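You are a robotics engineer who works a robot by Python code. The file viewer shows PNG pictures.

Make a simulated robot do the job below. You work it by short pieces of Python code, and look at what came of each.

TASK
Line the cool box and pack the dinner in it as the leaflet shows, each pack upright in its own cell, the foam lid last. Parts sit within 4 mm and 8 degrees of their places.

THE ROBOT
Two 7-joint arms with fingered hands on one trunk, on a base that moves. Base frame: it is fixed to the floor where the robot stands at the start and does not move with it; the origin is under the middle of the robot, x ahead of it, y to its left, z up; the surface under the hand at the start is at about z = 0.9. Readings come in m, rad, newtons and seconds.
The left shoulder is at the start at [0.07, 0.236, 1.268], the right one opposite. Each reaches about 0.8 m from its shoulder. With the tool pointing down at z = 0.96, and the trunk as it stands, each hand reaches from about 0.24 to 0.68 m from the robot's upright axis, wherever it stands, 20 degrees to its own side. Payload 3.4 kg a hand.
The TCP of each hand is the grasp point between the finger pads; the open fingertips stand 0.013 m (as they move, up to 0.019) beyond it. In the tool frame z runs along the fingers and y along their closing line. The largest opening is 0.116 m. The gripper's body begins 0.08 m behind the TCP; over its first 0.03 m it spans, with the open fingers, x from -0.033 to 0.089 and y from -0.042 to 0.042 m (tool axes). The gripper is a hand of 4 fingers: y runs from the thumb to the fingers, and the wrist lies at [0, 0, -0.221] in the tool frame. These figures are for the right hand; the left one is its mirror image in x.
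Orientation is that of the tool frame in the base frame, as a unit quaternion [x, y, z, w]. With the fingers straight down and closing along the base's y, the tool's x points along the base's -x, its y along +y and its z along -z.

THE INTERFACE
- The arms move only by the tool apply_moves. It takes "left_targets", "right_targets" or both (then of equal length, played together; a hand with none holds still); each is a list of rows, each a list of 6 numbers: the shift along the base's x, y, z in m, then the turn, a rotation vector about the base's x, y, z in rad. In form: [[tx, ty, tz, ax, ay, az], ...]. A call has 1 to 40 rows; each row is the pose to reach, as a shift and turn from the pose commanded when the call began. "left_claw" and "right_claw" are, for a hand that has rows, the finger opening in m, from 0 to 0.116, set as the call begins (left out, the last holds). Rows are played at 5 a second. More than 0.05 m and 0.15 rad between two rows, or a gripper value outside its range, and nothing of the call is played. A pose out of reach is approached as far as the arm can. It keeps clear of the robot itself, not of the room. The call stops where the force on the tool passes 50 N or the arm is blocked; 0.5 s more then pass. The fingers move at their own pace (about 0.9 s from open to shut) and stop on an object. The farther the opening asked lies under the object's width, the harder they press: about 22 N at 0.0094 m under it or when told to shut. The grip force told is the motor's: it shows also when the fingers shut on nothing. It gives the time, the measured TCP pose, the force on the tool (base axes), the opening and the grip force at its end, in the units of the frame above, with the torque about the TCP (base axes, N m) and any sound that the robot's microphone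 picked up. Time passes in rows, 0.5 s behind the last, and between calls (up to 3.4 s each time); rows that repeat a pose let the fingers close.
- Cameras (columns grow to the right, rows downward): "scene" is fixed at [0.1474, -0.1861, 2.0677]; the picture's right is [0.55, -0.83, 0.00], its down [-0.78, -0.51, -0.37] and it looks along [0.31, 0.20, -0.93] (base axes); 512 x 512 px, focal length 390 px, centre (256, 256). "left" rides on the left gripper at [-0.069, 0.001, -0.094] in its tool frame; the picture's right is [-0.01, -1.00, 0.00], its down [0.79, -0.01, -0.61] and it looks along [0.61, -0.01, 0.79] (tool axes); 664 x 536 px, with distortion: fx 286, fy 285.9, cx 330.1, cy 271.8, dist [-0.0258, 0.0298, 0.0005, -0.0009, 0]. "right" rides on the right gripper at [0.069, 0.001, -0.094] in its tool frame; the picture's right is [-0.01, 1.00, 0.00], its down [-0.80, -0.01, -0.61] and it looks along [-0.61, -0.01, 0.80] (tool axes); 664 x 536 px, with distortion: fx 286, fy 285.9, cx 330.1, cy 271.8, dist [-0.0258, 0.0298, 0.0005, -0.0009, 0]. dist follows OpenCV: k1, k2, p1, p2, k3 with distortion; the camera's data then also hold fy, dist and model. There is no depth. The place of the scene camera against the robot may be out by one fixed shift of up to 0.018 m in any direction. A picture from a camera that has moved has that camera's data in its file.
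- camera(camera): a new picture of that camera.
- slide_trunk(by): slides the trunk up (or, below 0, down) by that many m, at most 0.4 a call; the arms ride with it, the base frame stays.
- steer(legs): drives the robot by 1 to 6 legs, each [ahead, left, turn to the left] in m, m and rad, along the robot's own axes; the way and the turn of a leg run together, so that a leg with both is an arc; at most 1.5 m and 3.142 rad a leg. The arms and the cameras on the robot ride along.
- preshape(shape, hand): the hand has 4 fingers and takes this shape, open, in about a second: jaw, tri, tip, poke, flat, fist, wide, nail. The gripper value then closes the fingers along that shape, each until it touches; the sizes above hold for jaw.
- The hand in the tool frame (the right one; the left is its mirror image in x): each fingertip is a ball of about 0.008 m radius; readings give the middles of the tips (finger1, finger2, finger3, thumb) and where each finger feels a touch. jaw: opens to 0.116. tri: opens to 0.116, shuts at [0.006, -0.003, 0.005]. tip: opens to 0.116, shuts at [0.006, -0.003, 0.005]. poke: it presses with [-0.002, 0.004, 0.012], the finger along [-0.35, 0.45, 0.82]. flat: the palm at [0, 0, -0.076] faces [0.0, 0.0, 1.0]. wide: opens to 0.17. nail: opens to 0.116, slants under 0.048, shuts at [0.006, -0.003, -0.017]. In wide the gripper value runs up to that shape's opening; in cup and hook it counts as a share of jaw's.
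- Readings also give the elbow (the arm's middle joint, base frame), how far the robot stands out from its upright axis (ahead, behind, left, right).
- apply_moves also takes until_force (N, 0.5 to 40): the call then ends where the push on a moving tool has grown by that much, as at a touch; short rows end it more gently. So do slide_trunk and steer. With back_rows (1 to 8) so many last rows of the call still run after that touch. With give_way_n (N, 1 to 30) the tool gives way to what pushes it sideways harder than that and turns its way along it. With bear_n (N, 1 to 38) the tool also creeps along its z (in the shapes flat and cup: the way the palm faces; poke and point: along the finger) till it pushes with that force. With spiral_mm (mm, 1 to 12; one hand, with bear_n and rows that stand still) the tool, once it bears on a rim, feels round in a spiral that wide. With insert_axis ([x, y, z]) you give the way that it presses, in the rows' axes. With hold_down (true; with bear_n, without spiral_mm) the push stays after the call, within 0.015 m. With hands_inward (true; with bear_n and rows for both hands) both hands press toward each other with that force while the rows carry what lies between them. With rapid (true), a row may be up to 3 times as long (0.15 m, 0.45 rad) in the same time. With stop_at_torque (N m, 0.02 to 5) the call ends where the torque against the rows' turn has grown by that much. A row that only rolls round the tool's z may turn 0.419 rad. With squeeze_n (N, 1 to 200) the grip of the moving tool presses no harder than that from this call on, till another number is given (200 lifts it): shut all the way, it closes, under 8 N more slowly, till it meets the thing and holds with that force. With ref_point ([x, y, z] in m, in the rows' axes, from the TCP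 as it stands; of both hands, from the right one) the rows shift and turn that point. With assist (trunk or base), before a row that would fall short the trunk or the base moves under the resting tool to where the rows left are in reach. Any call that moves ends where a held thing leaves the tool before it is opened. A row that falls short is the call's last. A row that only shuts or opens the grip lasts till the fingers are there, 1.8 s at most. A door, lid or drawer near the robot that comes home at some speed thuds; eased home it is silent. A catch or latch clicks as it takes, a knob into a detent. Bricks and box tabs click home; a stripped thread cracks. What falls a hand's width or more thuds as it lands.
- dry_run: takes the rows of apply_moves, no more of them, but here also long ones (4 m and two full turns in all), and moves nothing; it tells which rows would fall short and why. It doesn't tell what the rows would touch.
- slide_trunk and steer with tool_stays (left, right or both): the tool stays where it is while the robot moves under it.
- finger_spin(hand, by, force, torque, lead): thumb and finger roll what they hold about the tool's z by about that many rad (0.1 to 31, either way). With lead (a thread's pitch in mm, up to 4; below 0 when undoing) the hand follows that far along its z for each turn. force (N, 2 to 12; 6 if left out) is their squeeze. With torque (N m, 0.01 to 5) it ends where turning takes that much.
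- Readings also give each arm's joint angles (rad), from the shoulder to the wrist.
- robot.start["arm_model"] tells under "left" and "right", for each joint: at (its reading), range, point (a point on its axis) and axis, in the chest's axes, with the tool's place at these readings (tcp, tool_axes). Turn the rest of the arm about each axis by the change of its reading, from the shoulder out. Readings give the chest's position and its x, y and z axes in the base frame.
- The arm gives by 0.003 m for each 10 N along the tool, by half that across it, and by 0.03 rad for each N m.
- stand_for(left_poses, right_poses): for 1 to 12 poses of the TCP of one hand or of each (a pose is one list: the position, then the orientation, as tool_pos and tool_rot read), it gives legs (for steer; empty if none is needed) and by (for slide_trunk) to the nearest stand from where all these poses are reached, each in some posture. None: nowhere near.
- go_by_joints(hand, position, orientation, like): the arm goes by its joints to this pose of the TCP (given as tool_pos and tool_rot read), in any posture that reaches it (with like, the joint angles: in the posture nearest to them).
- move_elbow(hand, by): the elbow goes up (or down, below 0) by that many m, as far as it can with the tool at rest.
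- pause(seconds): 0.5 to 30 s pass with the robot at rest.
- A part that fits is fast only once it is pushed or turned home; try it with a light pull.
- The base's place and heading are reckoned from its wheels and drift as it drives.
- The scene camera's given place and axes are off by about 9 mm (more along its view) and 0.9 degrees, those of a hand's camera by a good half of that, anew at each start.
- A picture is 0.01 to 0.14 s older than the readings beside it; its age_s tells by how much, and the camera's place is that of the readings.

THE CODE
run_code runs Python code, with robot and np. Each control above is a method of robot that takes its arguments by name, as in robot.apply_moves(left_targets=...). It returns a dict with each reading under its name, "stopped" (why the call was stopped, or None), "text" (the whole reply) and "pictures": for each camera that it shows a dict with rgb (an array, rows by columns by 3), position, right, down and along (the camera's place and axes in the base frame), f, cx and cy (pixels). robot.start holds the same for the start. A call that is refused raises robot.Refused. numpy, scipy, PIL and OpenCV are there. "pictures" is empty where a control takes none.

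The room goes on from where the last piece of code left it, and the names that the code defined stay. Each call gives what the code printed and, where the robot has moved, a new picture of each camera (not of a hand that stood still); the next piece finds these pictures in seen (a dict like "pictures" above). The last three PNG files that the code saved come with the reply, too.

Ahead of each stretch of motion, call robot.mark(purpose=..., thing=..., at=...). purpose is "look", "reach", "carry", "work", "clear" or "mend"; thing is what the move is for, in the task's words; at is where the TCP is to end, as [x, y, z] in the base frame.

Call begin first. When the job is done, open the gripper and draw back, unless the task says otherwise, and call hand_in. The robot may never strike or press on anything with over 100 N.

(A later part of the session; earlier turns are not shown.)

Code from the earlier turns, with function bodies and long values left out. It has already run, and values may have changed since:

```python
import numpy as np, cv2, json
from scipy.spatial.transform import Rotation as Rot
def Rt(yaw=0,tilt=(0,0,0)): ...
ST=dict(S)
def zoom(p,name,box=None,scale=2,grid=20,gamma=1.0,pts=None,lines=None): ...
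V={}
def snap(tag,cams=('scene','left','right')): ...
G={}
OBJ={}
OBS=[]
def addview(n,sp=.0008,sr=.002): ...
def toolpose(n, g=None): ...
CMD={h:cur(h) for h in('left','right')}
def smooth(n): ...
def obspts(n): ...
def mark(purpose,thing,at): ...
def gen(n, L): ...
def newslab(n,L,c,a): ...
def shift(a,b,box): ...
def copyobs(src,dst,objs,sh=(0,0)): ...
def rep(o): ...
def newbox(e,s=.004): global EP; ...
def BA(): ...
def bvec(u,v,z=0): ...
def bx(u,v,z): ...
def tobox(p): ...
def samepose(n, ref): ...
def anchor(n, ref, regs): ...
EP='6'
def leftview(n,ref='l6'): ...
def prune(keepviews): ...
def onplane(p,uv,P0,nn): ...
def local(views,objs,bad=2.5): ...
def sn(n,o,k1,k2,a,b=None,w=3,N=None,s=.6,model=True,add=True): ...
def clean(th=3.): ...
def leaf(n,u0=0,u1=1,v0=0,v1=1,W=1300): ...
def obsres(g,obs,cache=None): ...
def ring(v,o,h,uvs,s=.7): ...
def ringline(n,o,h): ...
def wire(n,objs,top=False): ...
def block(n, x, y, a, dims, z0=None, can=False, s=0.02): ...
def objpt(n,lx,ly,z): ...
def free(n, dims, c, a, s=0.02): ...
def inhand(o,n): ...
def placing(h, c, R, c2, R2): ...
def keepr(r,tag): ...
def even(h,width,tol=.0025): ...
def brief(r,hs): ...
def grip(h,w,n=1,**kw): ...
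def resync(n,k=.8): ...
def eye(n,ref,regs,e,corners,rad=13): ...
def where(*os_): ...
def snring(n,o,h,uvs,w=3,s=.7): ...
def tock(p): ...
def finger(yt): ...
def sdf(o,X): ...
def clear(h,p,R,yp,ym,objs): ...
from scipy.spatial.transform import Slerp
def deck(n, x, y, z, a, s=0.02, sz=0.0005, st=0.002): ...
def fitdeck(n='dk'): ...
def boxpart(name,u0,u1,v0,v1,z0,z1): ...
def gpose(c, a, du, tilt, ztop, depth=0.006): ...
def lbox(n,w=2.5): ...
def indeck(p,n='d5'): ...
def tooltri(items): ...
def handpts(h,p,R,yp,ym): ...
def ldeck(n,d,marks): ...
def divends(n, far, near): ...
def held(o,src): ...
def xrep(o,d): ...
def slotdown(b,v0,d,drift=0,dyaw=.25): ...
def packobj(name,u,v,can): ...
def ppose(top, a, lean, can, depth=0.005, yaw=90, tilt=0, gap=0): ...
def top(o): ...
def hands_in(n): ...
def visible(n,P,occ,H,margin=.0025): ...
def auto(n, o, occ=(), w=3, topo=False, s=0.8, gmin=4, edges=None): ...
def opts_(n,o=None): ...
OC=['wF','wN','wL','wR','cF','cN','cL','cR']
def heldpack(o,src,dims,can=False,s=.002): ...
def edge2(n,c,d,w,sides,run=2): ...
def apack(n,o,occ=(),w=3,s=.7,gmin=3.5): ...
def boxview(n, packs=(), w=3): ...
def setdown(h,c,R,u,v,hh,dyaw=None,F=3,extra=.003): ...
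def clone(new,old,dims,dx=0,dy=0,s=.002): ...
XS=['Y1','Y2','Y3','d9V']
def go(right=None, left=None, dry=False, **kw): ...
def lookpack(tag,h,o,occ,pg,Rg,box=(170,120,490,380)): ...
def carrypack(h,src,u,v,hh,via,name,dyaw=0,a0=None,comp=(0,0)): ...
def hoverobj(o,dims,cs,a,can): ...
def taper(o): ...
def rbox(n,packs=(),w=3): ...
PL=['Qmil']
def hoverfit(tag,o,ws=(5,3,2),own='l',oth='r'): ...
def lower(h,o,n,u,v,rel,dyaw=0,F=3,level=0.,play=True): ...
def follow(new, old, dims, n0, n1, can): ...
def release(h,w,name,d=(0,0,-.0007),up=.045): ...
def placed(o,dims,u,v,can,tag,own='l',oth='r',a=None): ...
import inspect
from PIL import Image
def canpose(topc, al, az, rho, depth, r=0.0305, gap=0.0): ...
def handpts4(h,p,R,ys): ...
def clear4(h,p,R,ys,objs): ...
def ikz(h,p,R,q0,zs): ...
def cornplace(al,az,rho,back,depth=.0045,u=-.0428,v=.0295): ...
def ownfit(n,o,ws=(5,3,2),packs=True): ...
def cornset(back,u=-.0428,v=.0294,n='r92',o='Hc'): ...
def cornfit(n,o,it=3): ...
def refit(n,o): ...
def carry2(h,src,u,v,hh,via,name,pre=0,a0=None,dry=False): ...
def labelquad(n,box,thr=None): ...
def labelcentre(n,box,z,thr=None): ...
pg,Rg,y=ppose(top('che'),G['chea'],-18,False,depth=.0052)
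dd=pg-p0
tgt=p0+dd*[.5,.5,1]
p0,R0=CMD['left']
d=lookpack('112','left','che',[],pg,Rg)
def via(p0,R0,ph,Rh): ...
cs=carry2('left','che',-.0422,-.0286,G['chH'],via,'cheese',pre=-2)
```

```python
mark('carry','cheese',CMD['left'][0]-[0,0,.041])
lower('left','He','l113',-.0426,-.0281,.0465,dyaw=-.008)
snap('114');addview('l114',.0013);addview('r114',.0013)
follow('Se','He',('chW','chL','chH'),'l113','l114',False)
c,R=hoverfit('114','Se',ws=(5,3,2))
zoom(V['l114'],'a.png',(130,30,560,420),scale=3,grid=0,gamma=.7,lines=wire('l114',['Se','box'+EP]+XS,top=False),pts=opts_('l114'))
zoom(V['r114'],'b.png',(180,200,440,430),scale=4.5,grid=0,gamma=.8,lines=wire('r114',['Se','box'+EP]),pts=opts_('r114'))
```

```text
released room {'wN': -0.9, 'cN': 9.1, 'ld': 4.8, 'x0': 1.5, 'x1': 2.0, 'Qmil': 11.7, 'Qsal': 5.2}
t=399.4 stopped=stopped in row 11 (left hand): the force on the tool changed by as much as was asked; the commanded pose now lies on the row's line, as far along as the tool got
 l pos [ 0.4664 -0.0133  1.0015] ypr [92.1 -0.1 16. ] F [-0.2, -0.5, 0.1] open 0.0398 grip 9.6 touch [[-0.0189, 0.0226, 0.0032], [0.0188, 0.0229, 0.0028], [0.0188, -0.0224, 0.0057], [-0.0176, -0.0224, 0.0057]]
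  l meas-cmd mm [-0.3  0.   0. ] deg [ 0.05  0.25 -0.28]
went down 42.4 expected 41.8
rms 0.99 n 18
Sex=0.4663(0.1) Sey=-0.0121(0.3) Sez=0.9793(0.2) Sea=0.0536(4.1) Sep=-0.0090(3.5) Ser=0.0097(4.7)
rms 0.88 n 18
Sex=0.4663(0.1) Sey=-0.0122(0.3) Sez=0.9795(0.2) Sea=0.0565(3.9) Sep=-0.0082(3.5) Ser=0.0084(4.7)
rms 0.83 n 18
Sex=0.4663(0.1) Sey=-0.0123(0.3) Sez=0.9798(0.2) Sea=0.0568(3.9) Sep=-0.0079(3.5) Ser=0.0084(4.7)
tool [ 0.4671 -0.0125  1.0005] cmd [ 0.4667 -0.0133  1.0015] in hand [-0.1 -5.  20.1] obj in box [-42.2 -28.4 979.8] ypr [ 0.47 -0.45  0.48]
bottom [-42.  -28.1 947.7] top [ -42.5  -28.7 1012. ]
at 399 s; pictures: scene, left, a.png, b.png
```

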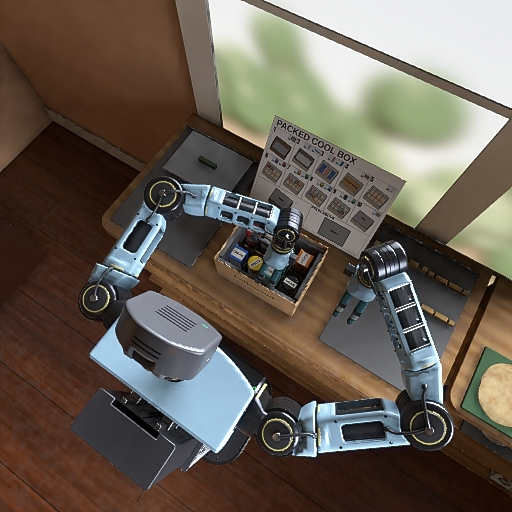

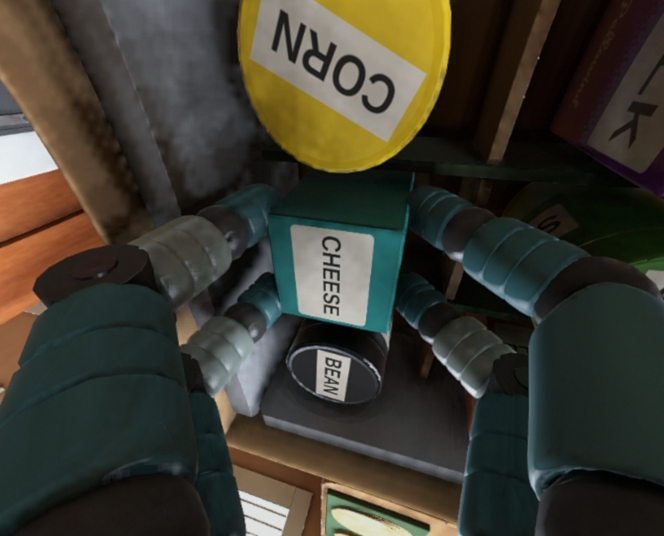

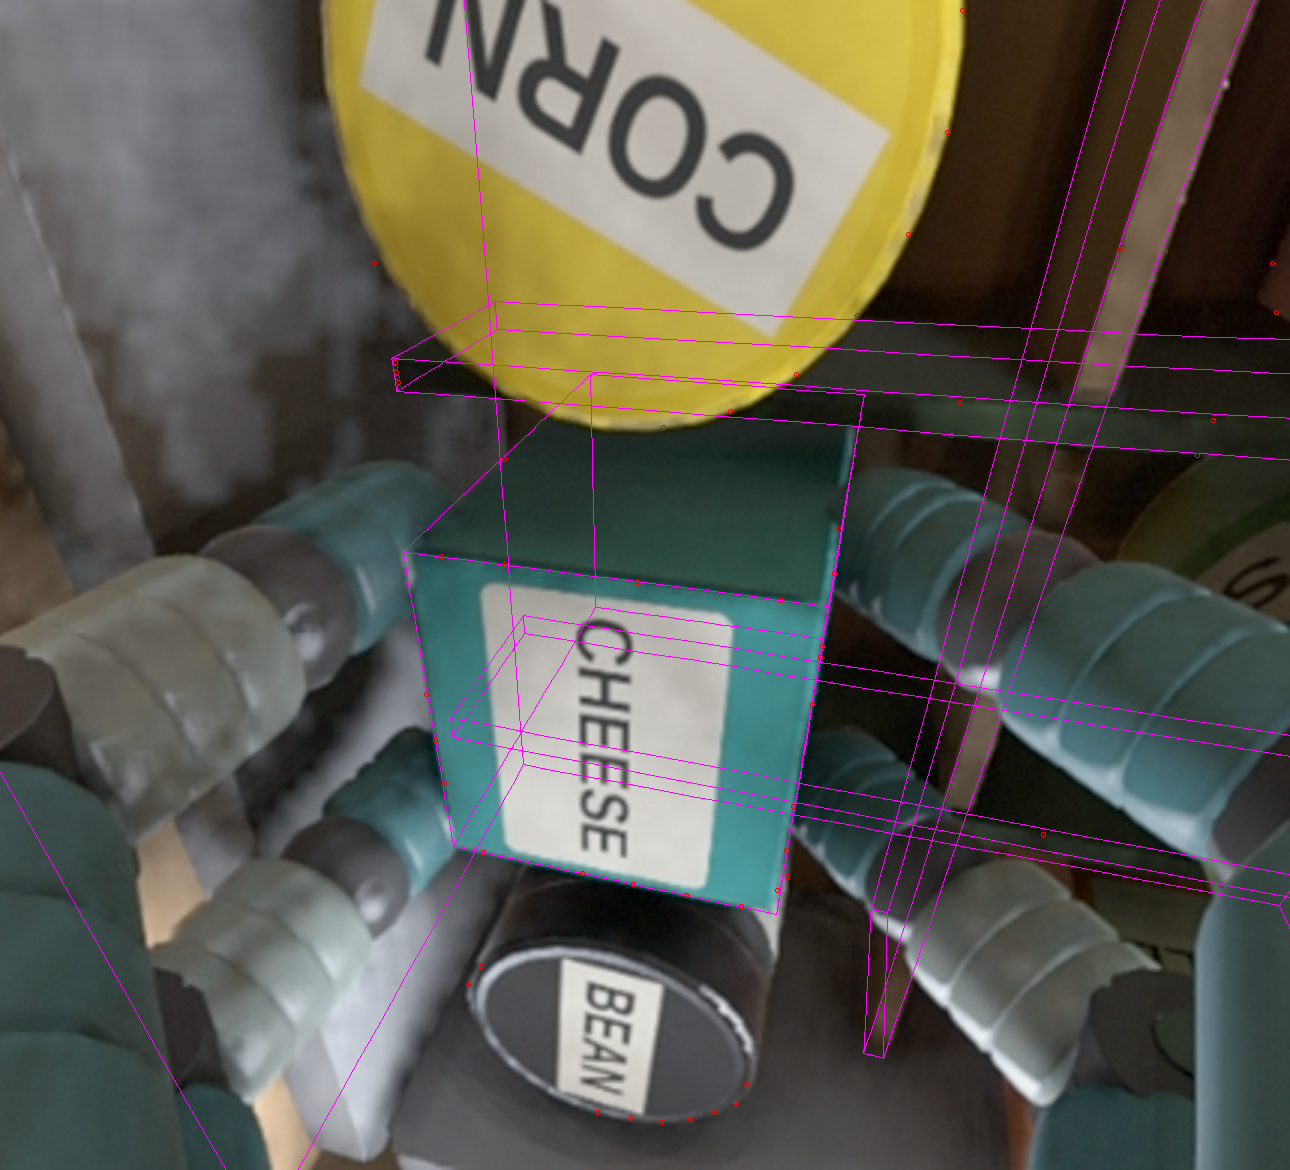

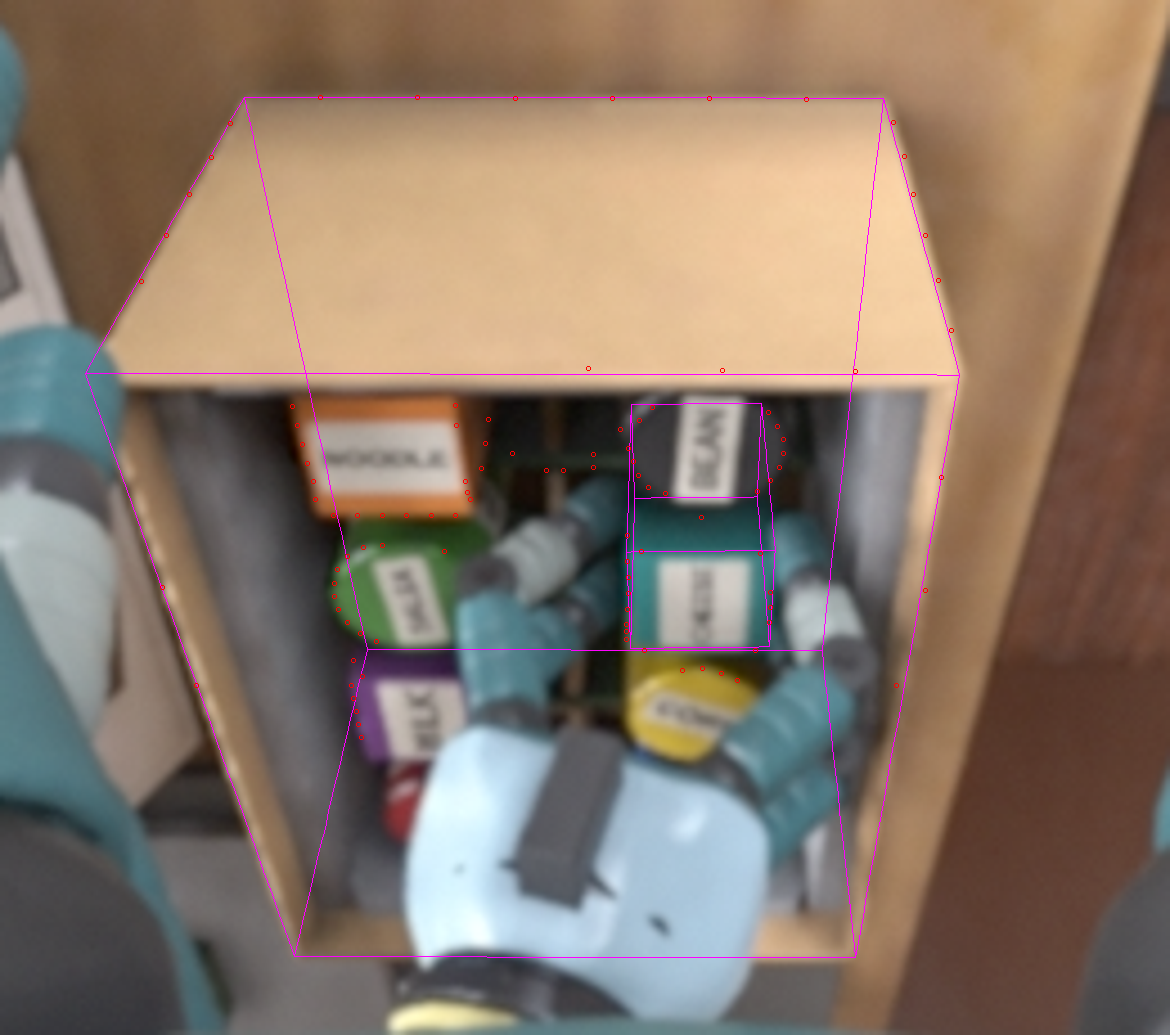

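```python
release('left',.0465,'cheese',d=(.0003,0,-.0002),up=.05)
snap('115');addview('l115',.0013);addview('r115',.0013)
placed('Qche',('chW','chL','chH'),-.0425,-.0283,False,'115')
zoom(V['l115'],'a.png',(130,30,560,420),scale=3,grid=0,gamma=.7,lines=wire('l115',['Qche','box'+EP]+XS,top=False),pts=opts_('l115'))
print({k:round(G[k],4) for k in G if k.startswith('lid') or k.startswith('hdl') or k[:2] in('li','hd')})
for o in('lid','hdl'):
    f=OBJ[o](G);print(o,[np.round(f(k),4) for k in((-1,-1,0),(1,1,1))],sorted(set(x[0] for x in OBS if x[1]==o)))
```

```text
t=400.6 stopped=None
 l pos [ 0.4663 -0.0135  1.0002] ypr [92.1 -0.1 16. ] F [-0.25, 0.29, 0.33] open 0.0458 grip 0.1 touch None
  l meas-cmd mm [-0.7 -0.2 -1.1] deg [ 0.05  0.25 -0.28]
[[-0.0187, 0.0309, 0.0055], [0.0184, 0.0307, 0.0047], [0.0191, -0.0308, 0.0047], [-0.0185, -0.0315, 0.0036]]
t=402.1 stopped=None
 l pos [ 0.4685 -0.015   1.0498] ypr [92.1 -0.1 16. ] F [0.7, 0.1, 0.3] open 0.0467 grip 0.1 touch None
  l meas-cmd mm [ 1.5 -1.7 -1.5] deg [ 0.05  0.25 -0.28]
rms 0.86 n 16
Qchex=0.4661(0.1) Qchey=-0.0135(0.2) Qchea=0.0518(4.1) Qchez=0.9477(0.3)
rms 0.78 n 16
Qchex=0.4659(0.1) Qchey=-0.0131(0.1) Qchea=0.0507(4.0) Qchez=0.9477(0.3)
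rms 0.78 n 16
Qchex=0.4658(0.1) Qchey=-0.0130(0.1) Qchea=0.0502(4.0) Qchez=0.9476(0.3)
Qche [-42.7 -29.1] yaw 0.09
{'lidx': np.float64(0.7075), 'lidy': np.float64(0.4084), 'lida': np.float64(0.0443)}
lid [array([0.619 , 0.2755, 0.9095]), array([0.7961, 0.5412, 0.9189])] ['l16', 'l2', 'r12', 's0', 's14']
hdl [array([0.702 , 0.3733, 0.9189]), array([0.7131, 0.4434, 0.938 ])] ['l16', 'r13']
at 402 s; pictures: scene, left, a.png
```

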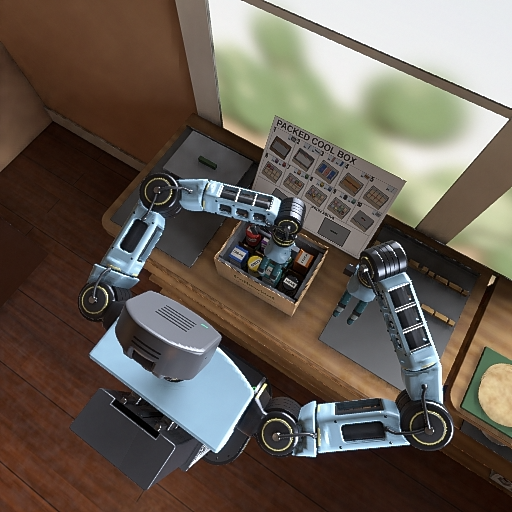

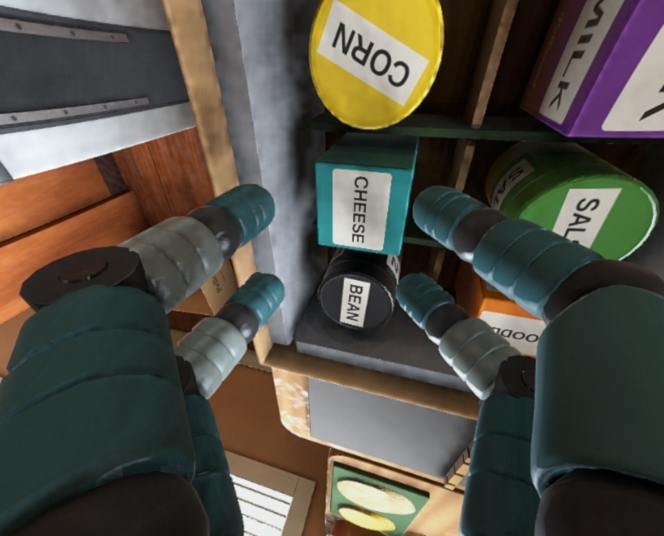

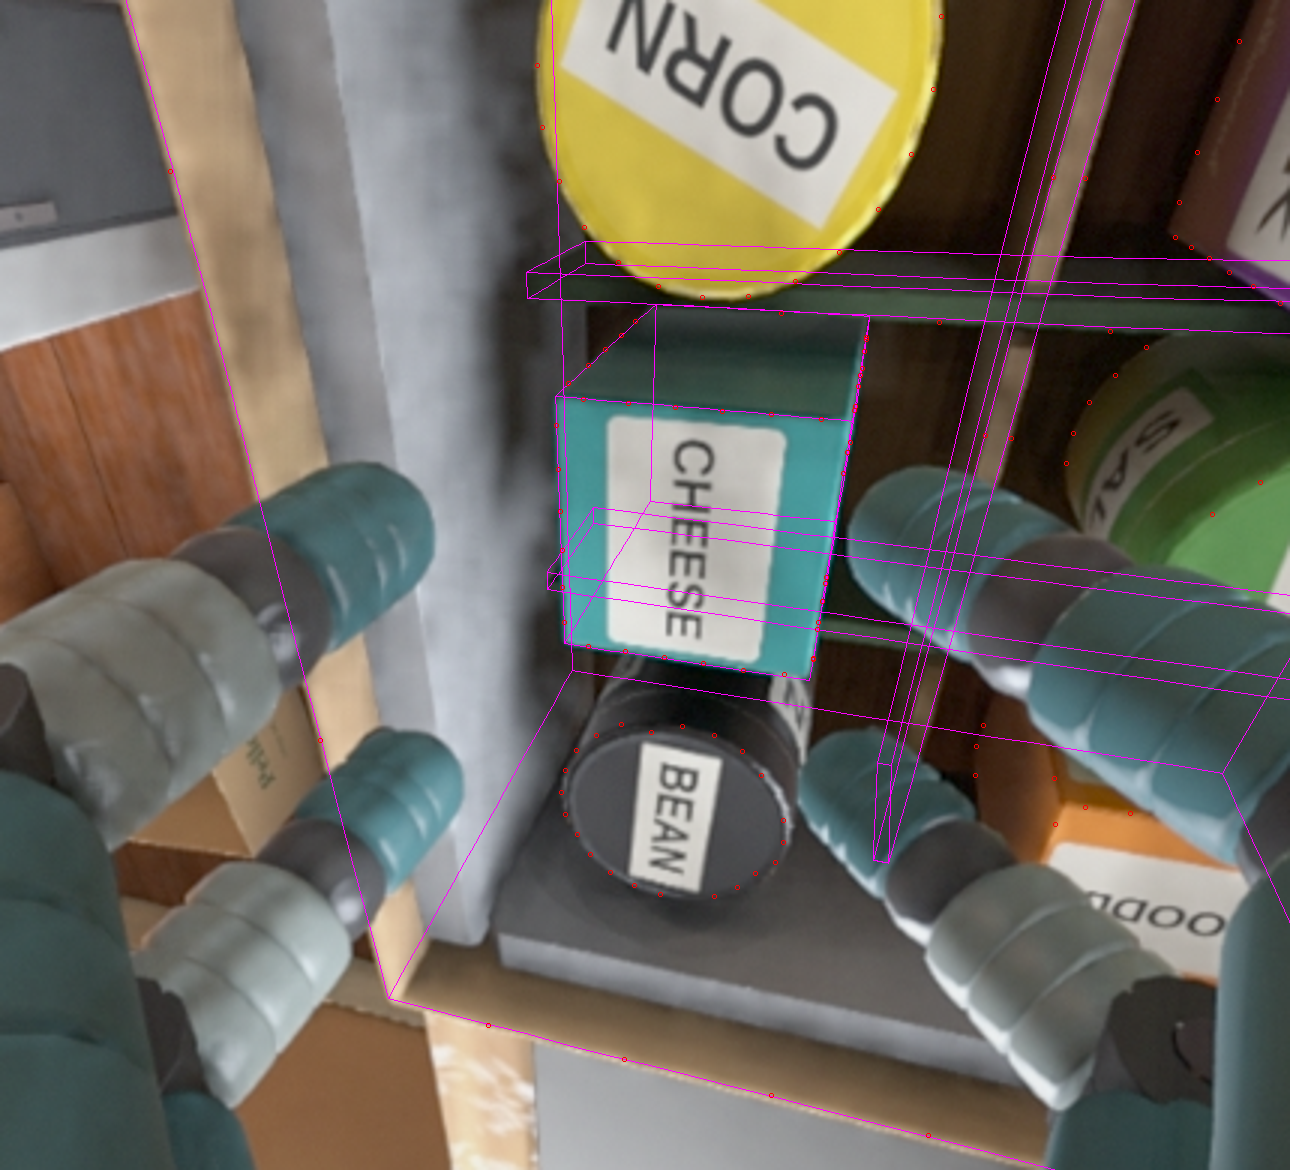

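```python
Image.fromarray(leaf('r5',W=1500)).save('a.png')
Image.fromarray(leaf('l79',0,1,0,.62,W=1700)).save('b.png')
snap('116',('scene',));zoom(V['s116'],'c.png',(195,105,425,335),scale=6,grid=0,gamma=.8)
```

```text
at 402 s; pictures: a.png, b.png, c.png
```

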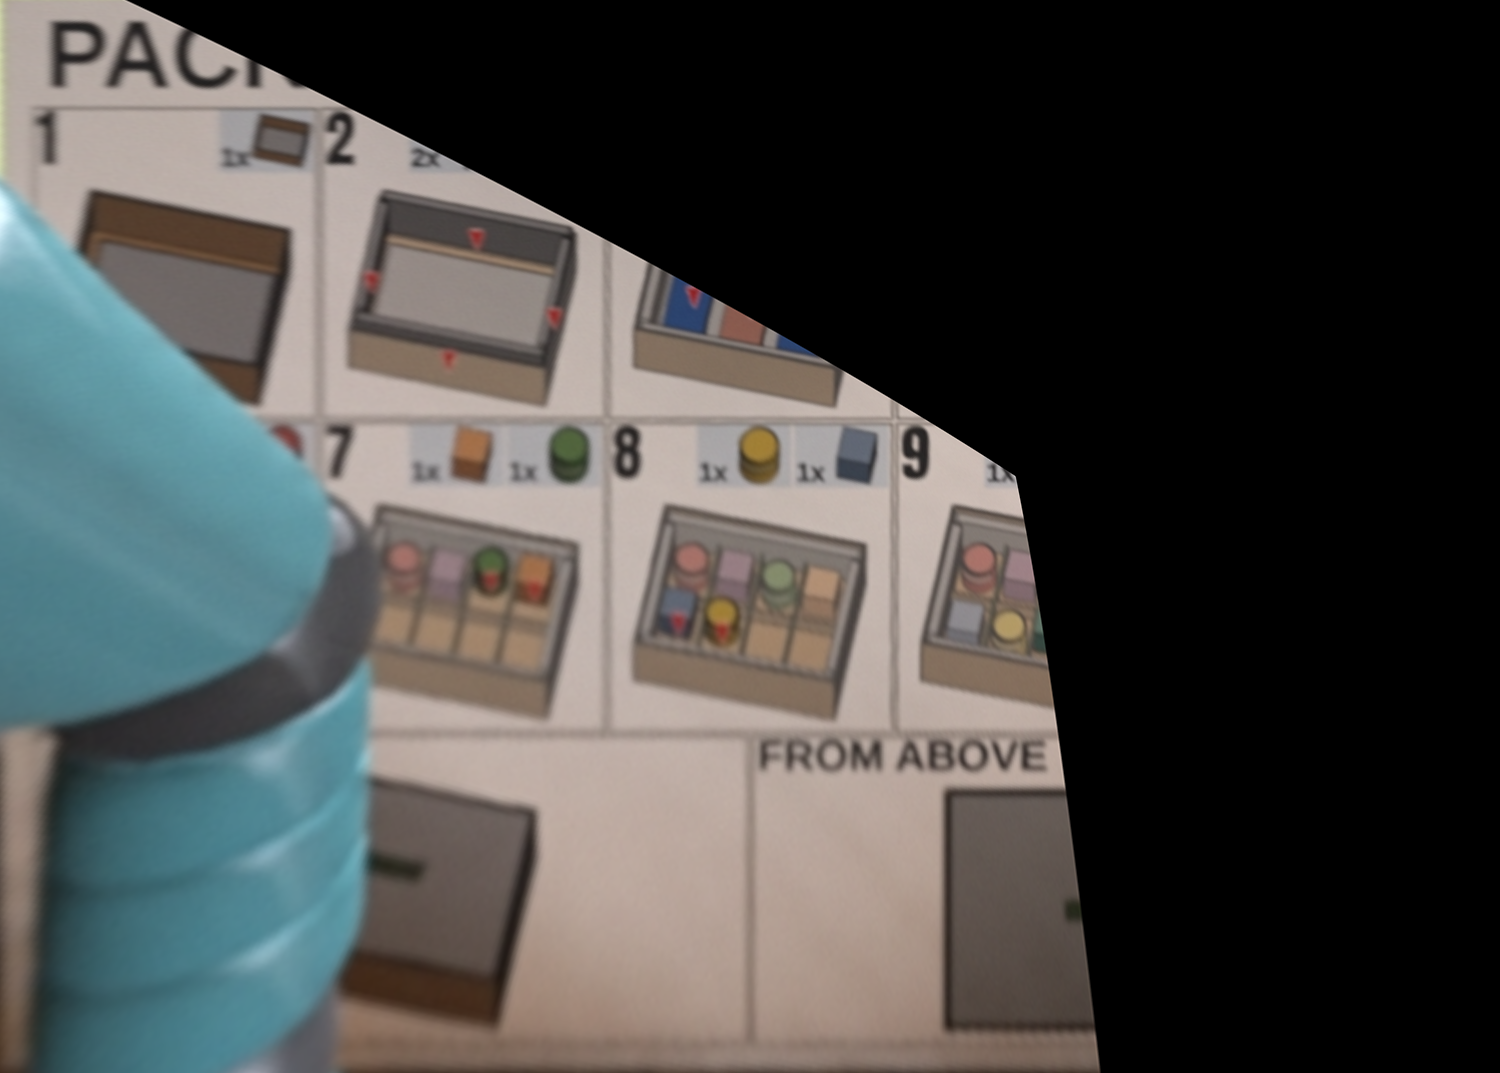

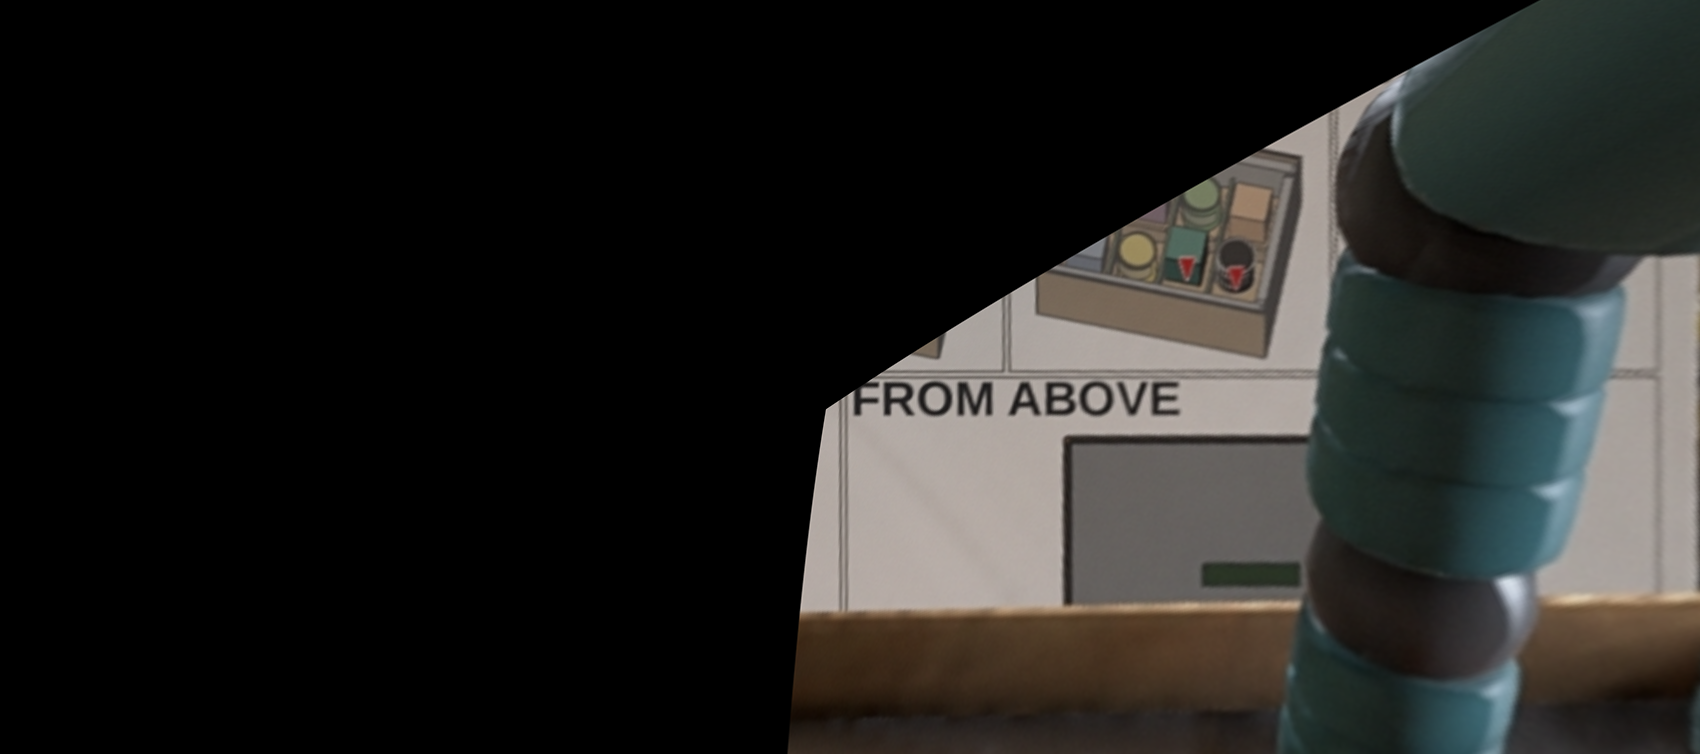

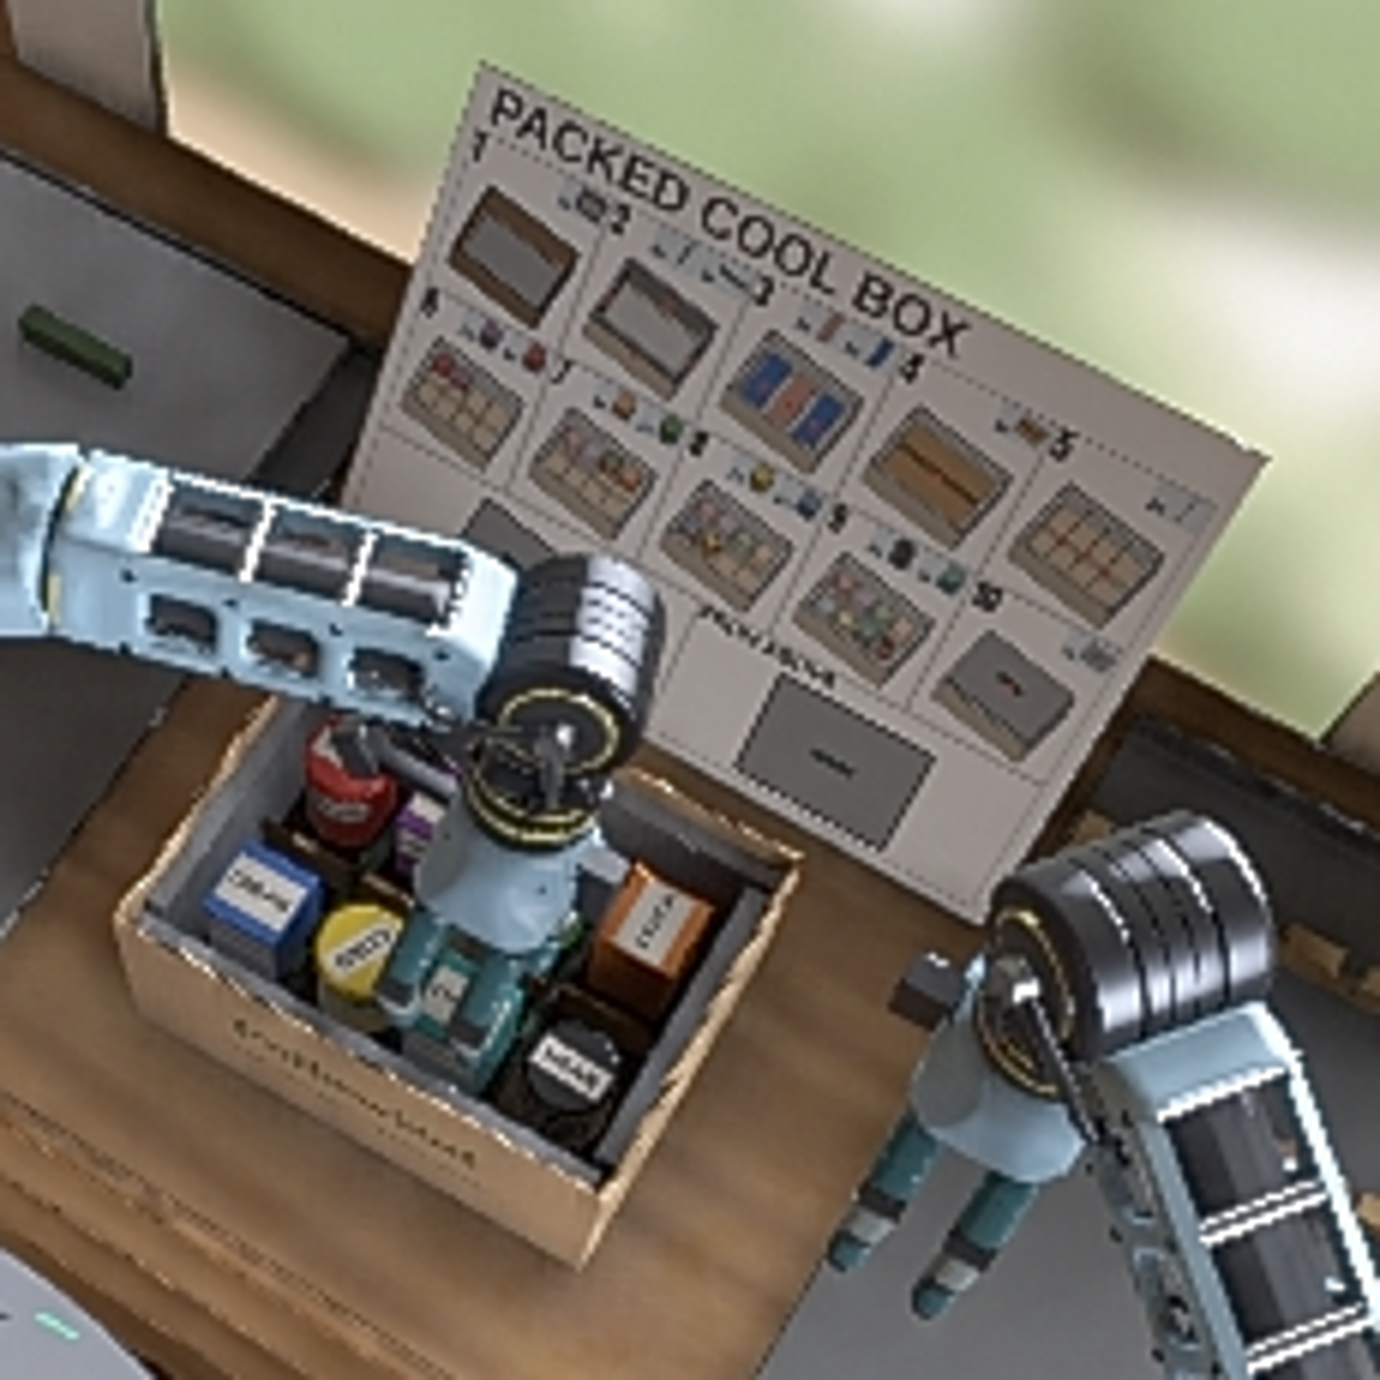

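```python
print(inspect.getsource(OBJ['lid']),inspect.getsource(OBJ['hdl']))
def lidpose(lean=9,h=.0128):
    f=OBJ['hdl'](G);c=f((0,0,0));R=Rot.from_euler('z',G['lida'])*Rt(90,(0,-np.radians(lean),0))
    return c+[0,0,h]-R.apply([0,0,.0045]),R
pg,Rg=lidpose();print(pg,clear('left',pg,Rg,.021,.021,['lid','hdl']),clear('left',pg,Rg,.0145,.0145,['lid','hdl']))
resync('l115',.7)
p0,R0=CMD['left'];sl=Slerp([0,1],Rot.concatenate([R0,Rg]))
pre=pg+[-.006,0,.04]
W=[(p0+[.002,.01,.03],R0,.12),((0.545,0.20,1.09),sl(.55),.24),((0.675,0.39,1.025),Rg,.22),(pre,Rg,.1)]
print(go(left=W+[(pg,Rg,.05)],dry=True))
print(ikz('left',pg,Rg,ST['left_joint angles'],1.209))
```

```text
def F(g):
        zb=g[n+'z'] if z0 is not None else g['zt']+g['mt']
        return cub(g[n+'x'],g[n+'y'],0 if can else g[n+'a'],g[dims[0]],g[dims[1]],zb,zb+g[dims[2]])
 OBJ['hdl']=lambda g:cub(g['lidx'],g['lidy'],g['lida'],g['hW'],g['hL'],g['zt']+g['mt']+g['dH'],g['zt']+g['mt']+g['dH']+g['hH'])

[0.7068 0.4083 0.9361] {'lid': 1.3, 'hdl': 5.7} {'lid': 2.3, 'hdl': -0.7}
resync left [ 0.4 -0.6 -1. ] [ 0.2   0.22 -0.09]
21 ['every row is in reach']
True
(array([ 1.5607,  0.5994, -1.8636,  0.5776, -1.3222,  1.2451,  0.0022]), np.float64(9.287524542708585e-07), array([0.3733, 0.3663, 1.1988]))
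at 402 s; pictures: scene
```

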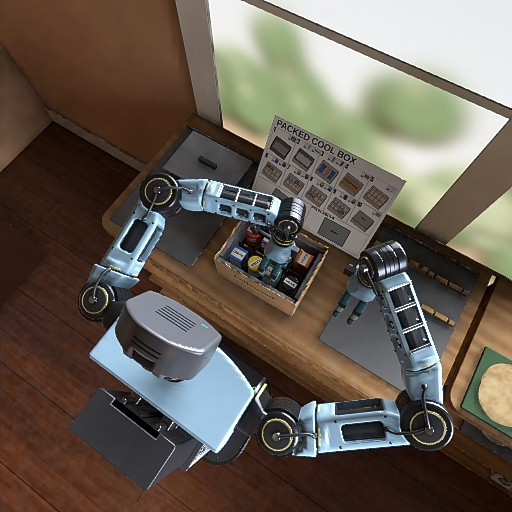

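```python
mark('reach','foam lid',pg)
go(left=W,lc=.028,squeeze_n=200)
snap('117');addview('l117',.0013);addview('r117',.0013)
zoom(V['l117'],'a.png',(0,0,664,440),scale=2.5,grid=0,gamma=.8,lines=wire('l117',['lid','hdl']))
for w in(3,2):
    rbox('r117',PL,w)
    for q in PL: apack('r117',q,[x for x in PL+XS+OC if x!=q],w=2,s=1.)
    local(['r117'],[],bad=3.5)
zoom(V['r117'],'b.png',(195,270,405,425),scale=7,grid=0,gamma=.8,lines=wire('r117',PL+['box'+EP],top=True))
where(*PL)
```

```text
t=406.1 stopped=None
 l pos [0.7    0.4106 0.9769] ypr [92.4  0.2 -8.8] F [0.0, -0.5, 1.0] open 0.0285 grip 0.0 touch None
  l meas-cmd mm [-0.8  2.3  0.8] deg [-0.2   0.24 -0.12]
rms 0.91 n 6

rms 0.87 n 6

Qmil [44.9 28.1] yaw -0.02
Qtom [43.4 87.8] yaw 
Qnoo [ 42.2 -87.4] yaw 0.49
Qsal [ 43. -28.] yaw 
Qcor [-42.3  28.6] yaw 
Qcre [-43.4  86.4] yaw -0.24
Qbea [-43.3 -87.3] yaw 
Qche [-42.7 -29.1] yaw 0.09
at 406 s; pictures: scene, left, a.png, b.png
```

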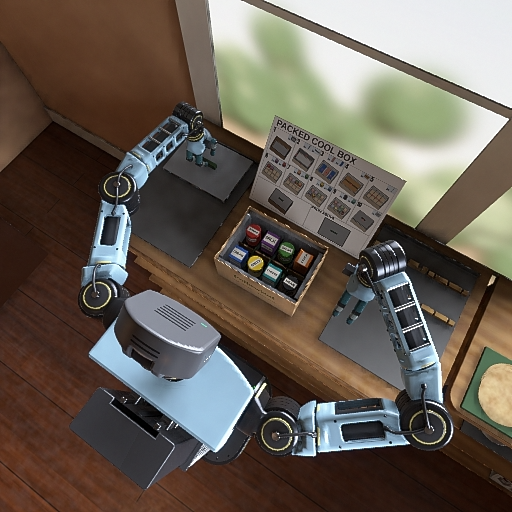

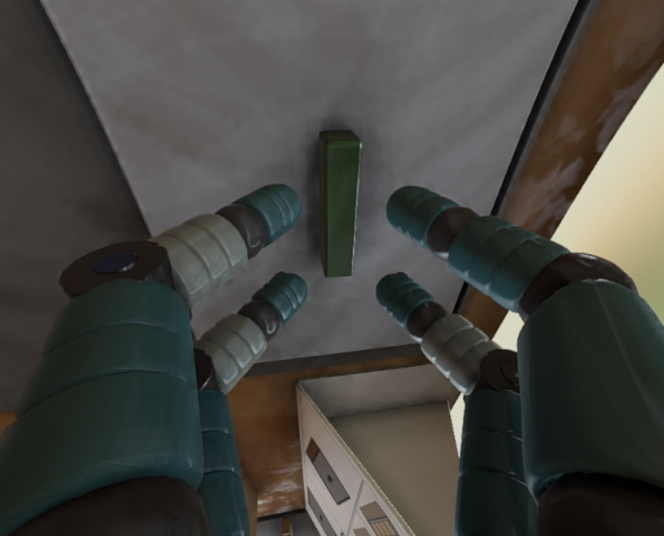

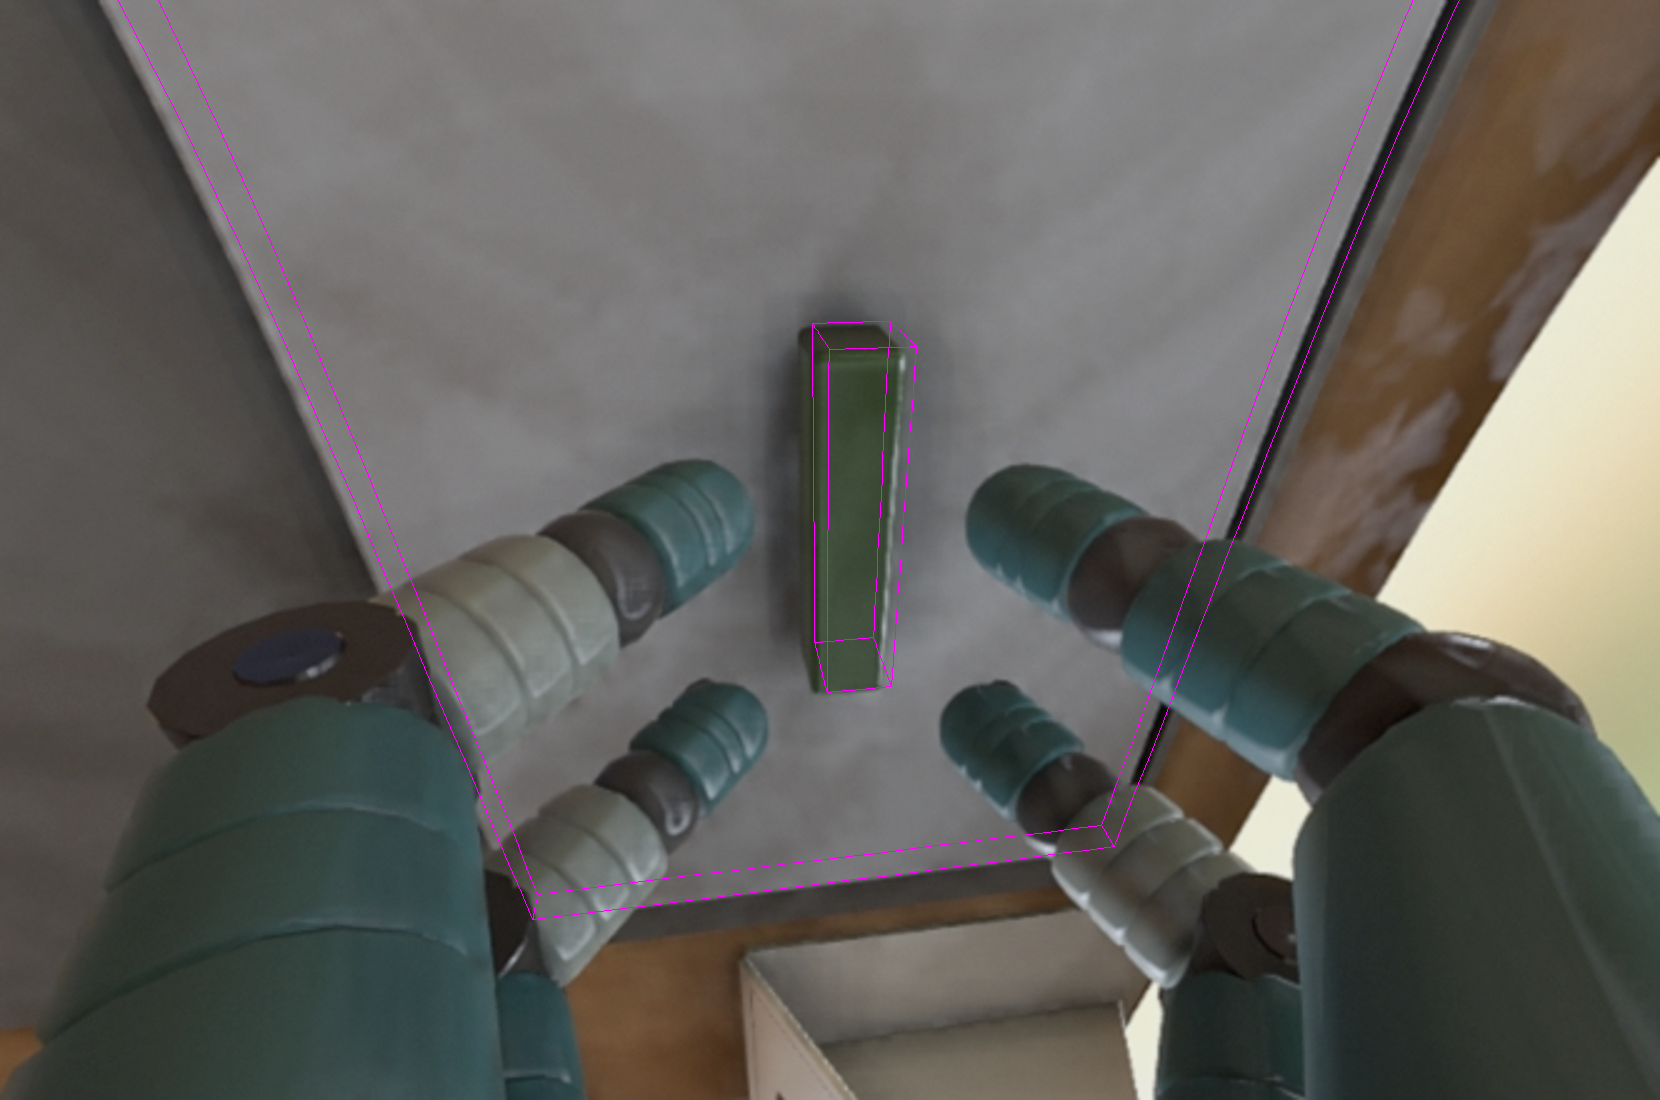

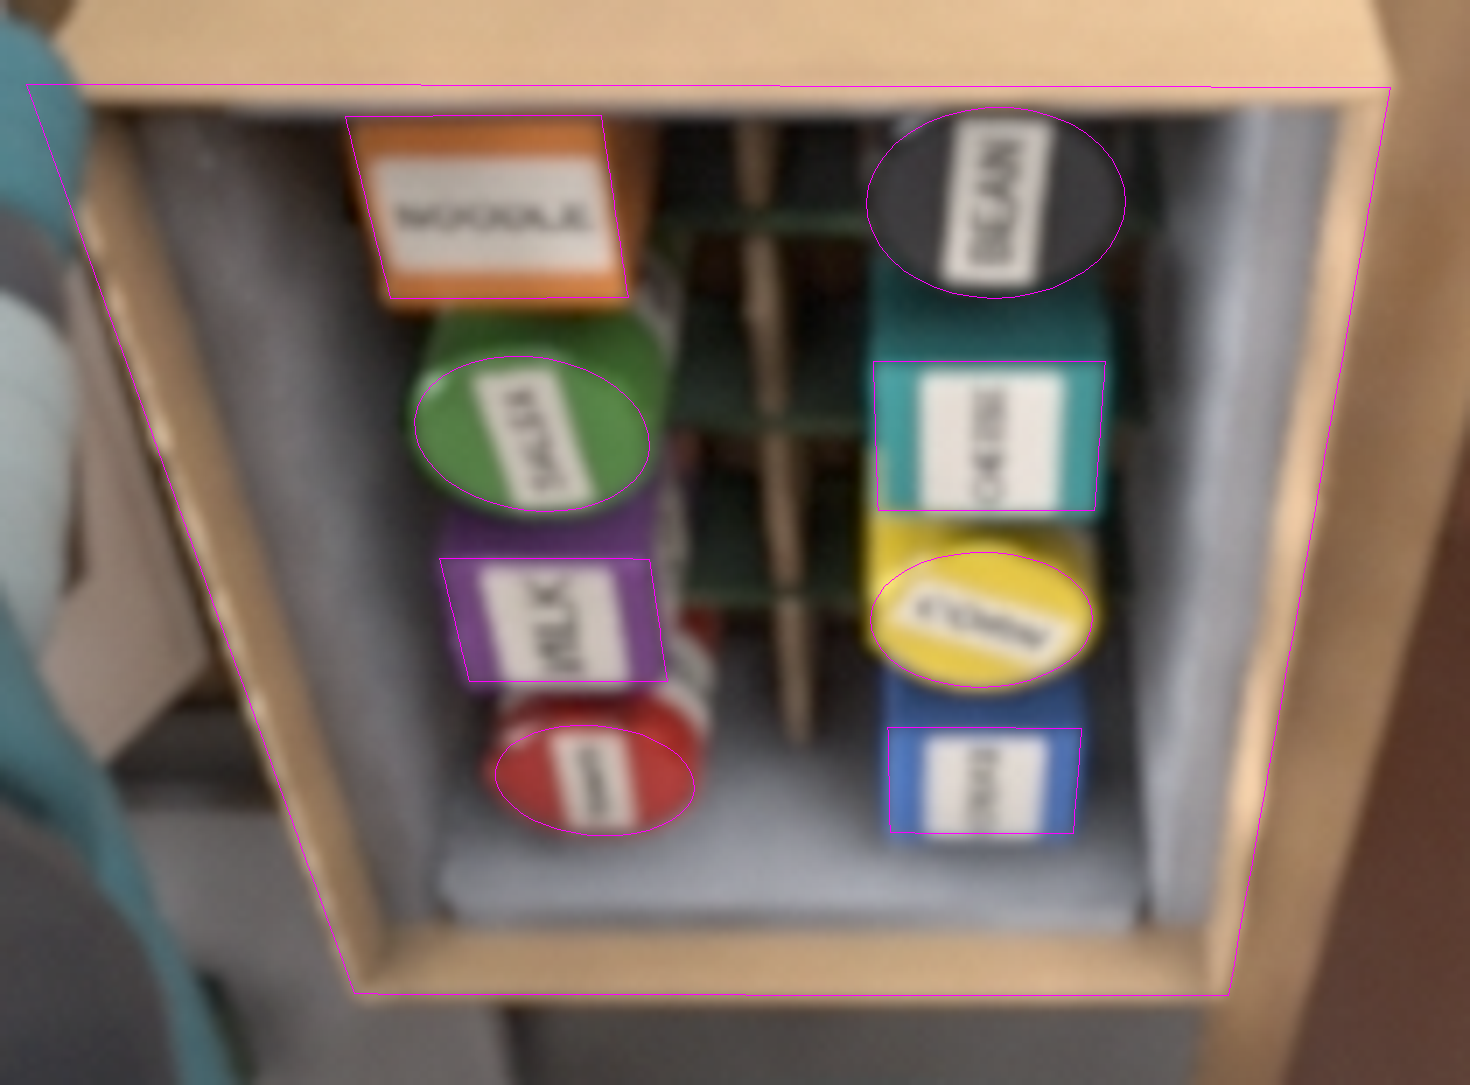

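```python
print({k:round(G[k],4) for k in('dH','hW','hL','hH')},[ (k,round(G[k],4)) for k in G if k[0]=='d' and len(k)==2])
print(OBJ['lid'].__closure__ and [c.cell_contents for c in OBJ['lid'].__closure__])
G['lidx']-=.002
for w in(5,3,2):
    auto('l117','lid',['hdl'],w=w,topo=True,gmin=3)
    apack('l117','hdl',[],w=w)
    local(['l117'],['lid'],bad=3)
zoom(V['l117'],'a.png',(0,0,664,440),scale=2.5,grid=0,gamma=.8,lines=wire('l117',['lid','hdl']),pts=opts_('l117'))
print(toolpose('l117')[0],CMD['left'][0])
```

```text
{'dH': np.float64(0.0094), 'hW': np.float64(0.0142), 'hL': np.float64(0.0696), 'hH': np.float64(0.0191)} [('dW', np.float64(0.1888)), ('dL', np.float64(0.2576)), ('dH', np.float64(0.0094))]
[False, ('dW', 'dL', 'dH'), 'lid', None]
rms 2.18 n 9
  bad ('l117', 'hdl', (-1, -1, 0), (-1, 1, 0)) [ 2.9  3.1  3.  -1.1  3.7  4. ]
  bad ('l117', 'hdl', (-1, 1, 0), (-1, 1, 1)) [0.6 2.  2.6 3.1 3.3 2.3]
lidx=0.7050(1.3) lidy=0.4077(1.3) lida=0.0423(3.3)
rms 1.63 n 9
lidx=0.7046(1.3) lidy=0.4077(1.3) lida=0.0432(3.3)
rms 0.94 n 9
lidx=0.7044(1.3) lidy=0.4077(1.3) lida=0.0353(3.2)
[0.6988 0.4107 0.9754] [0.7008 0.4083 0.9761]
at 406 s; pictures: a.png
```

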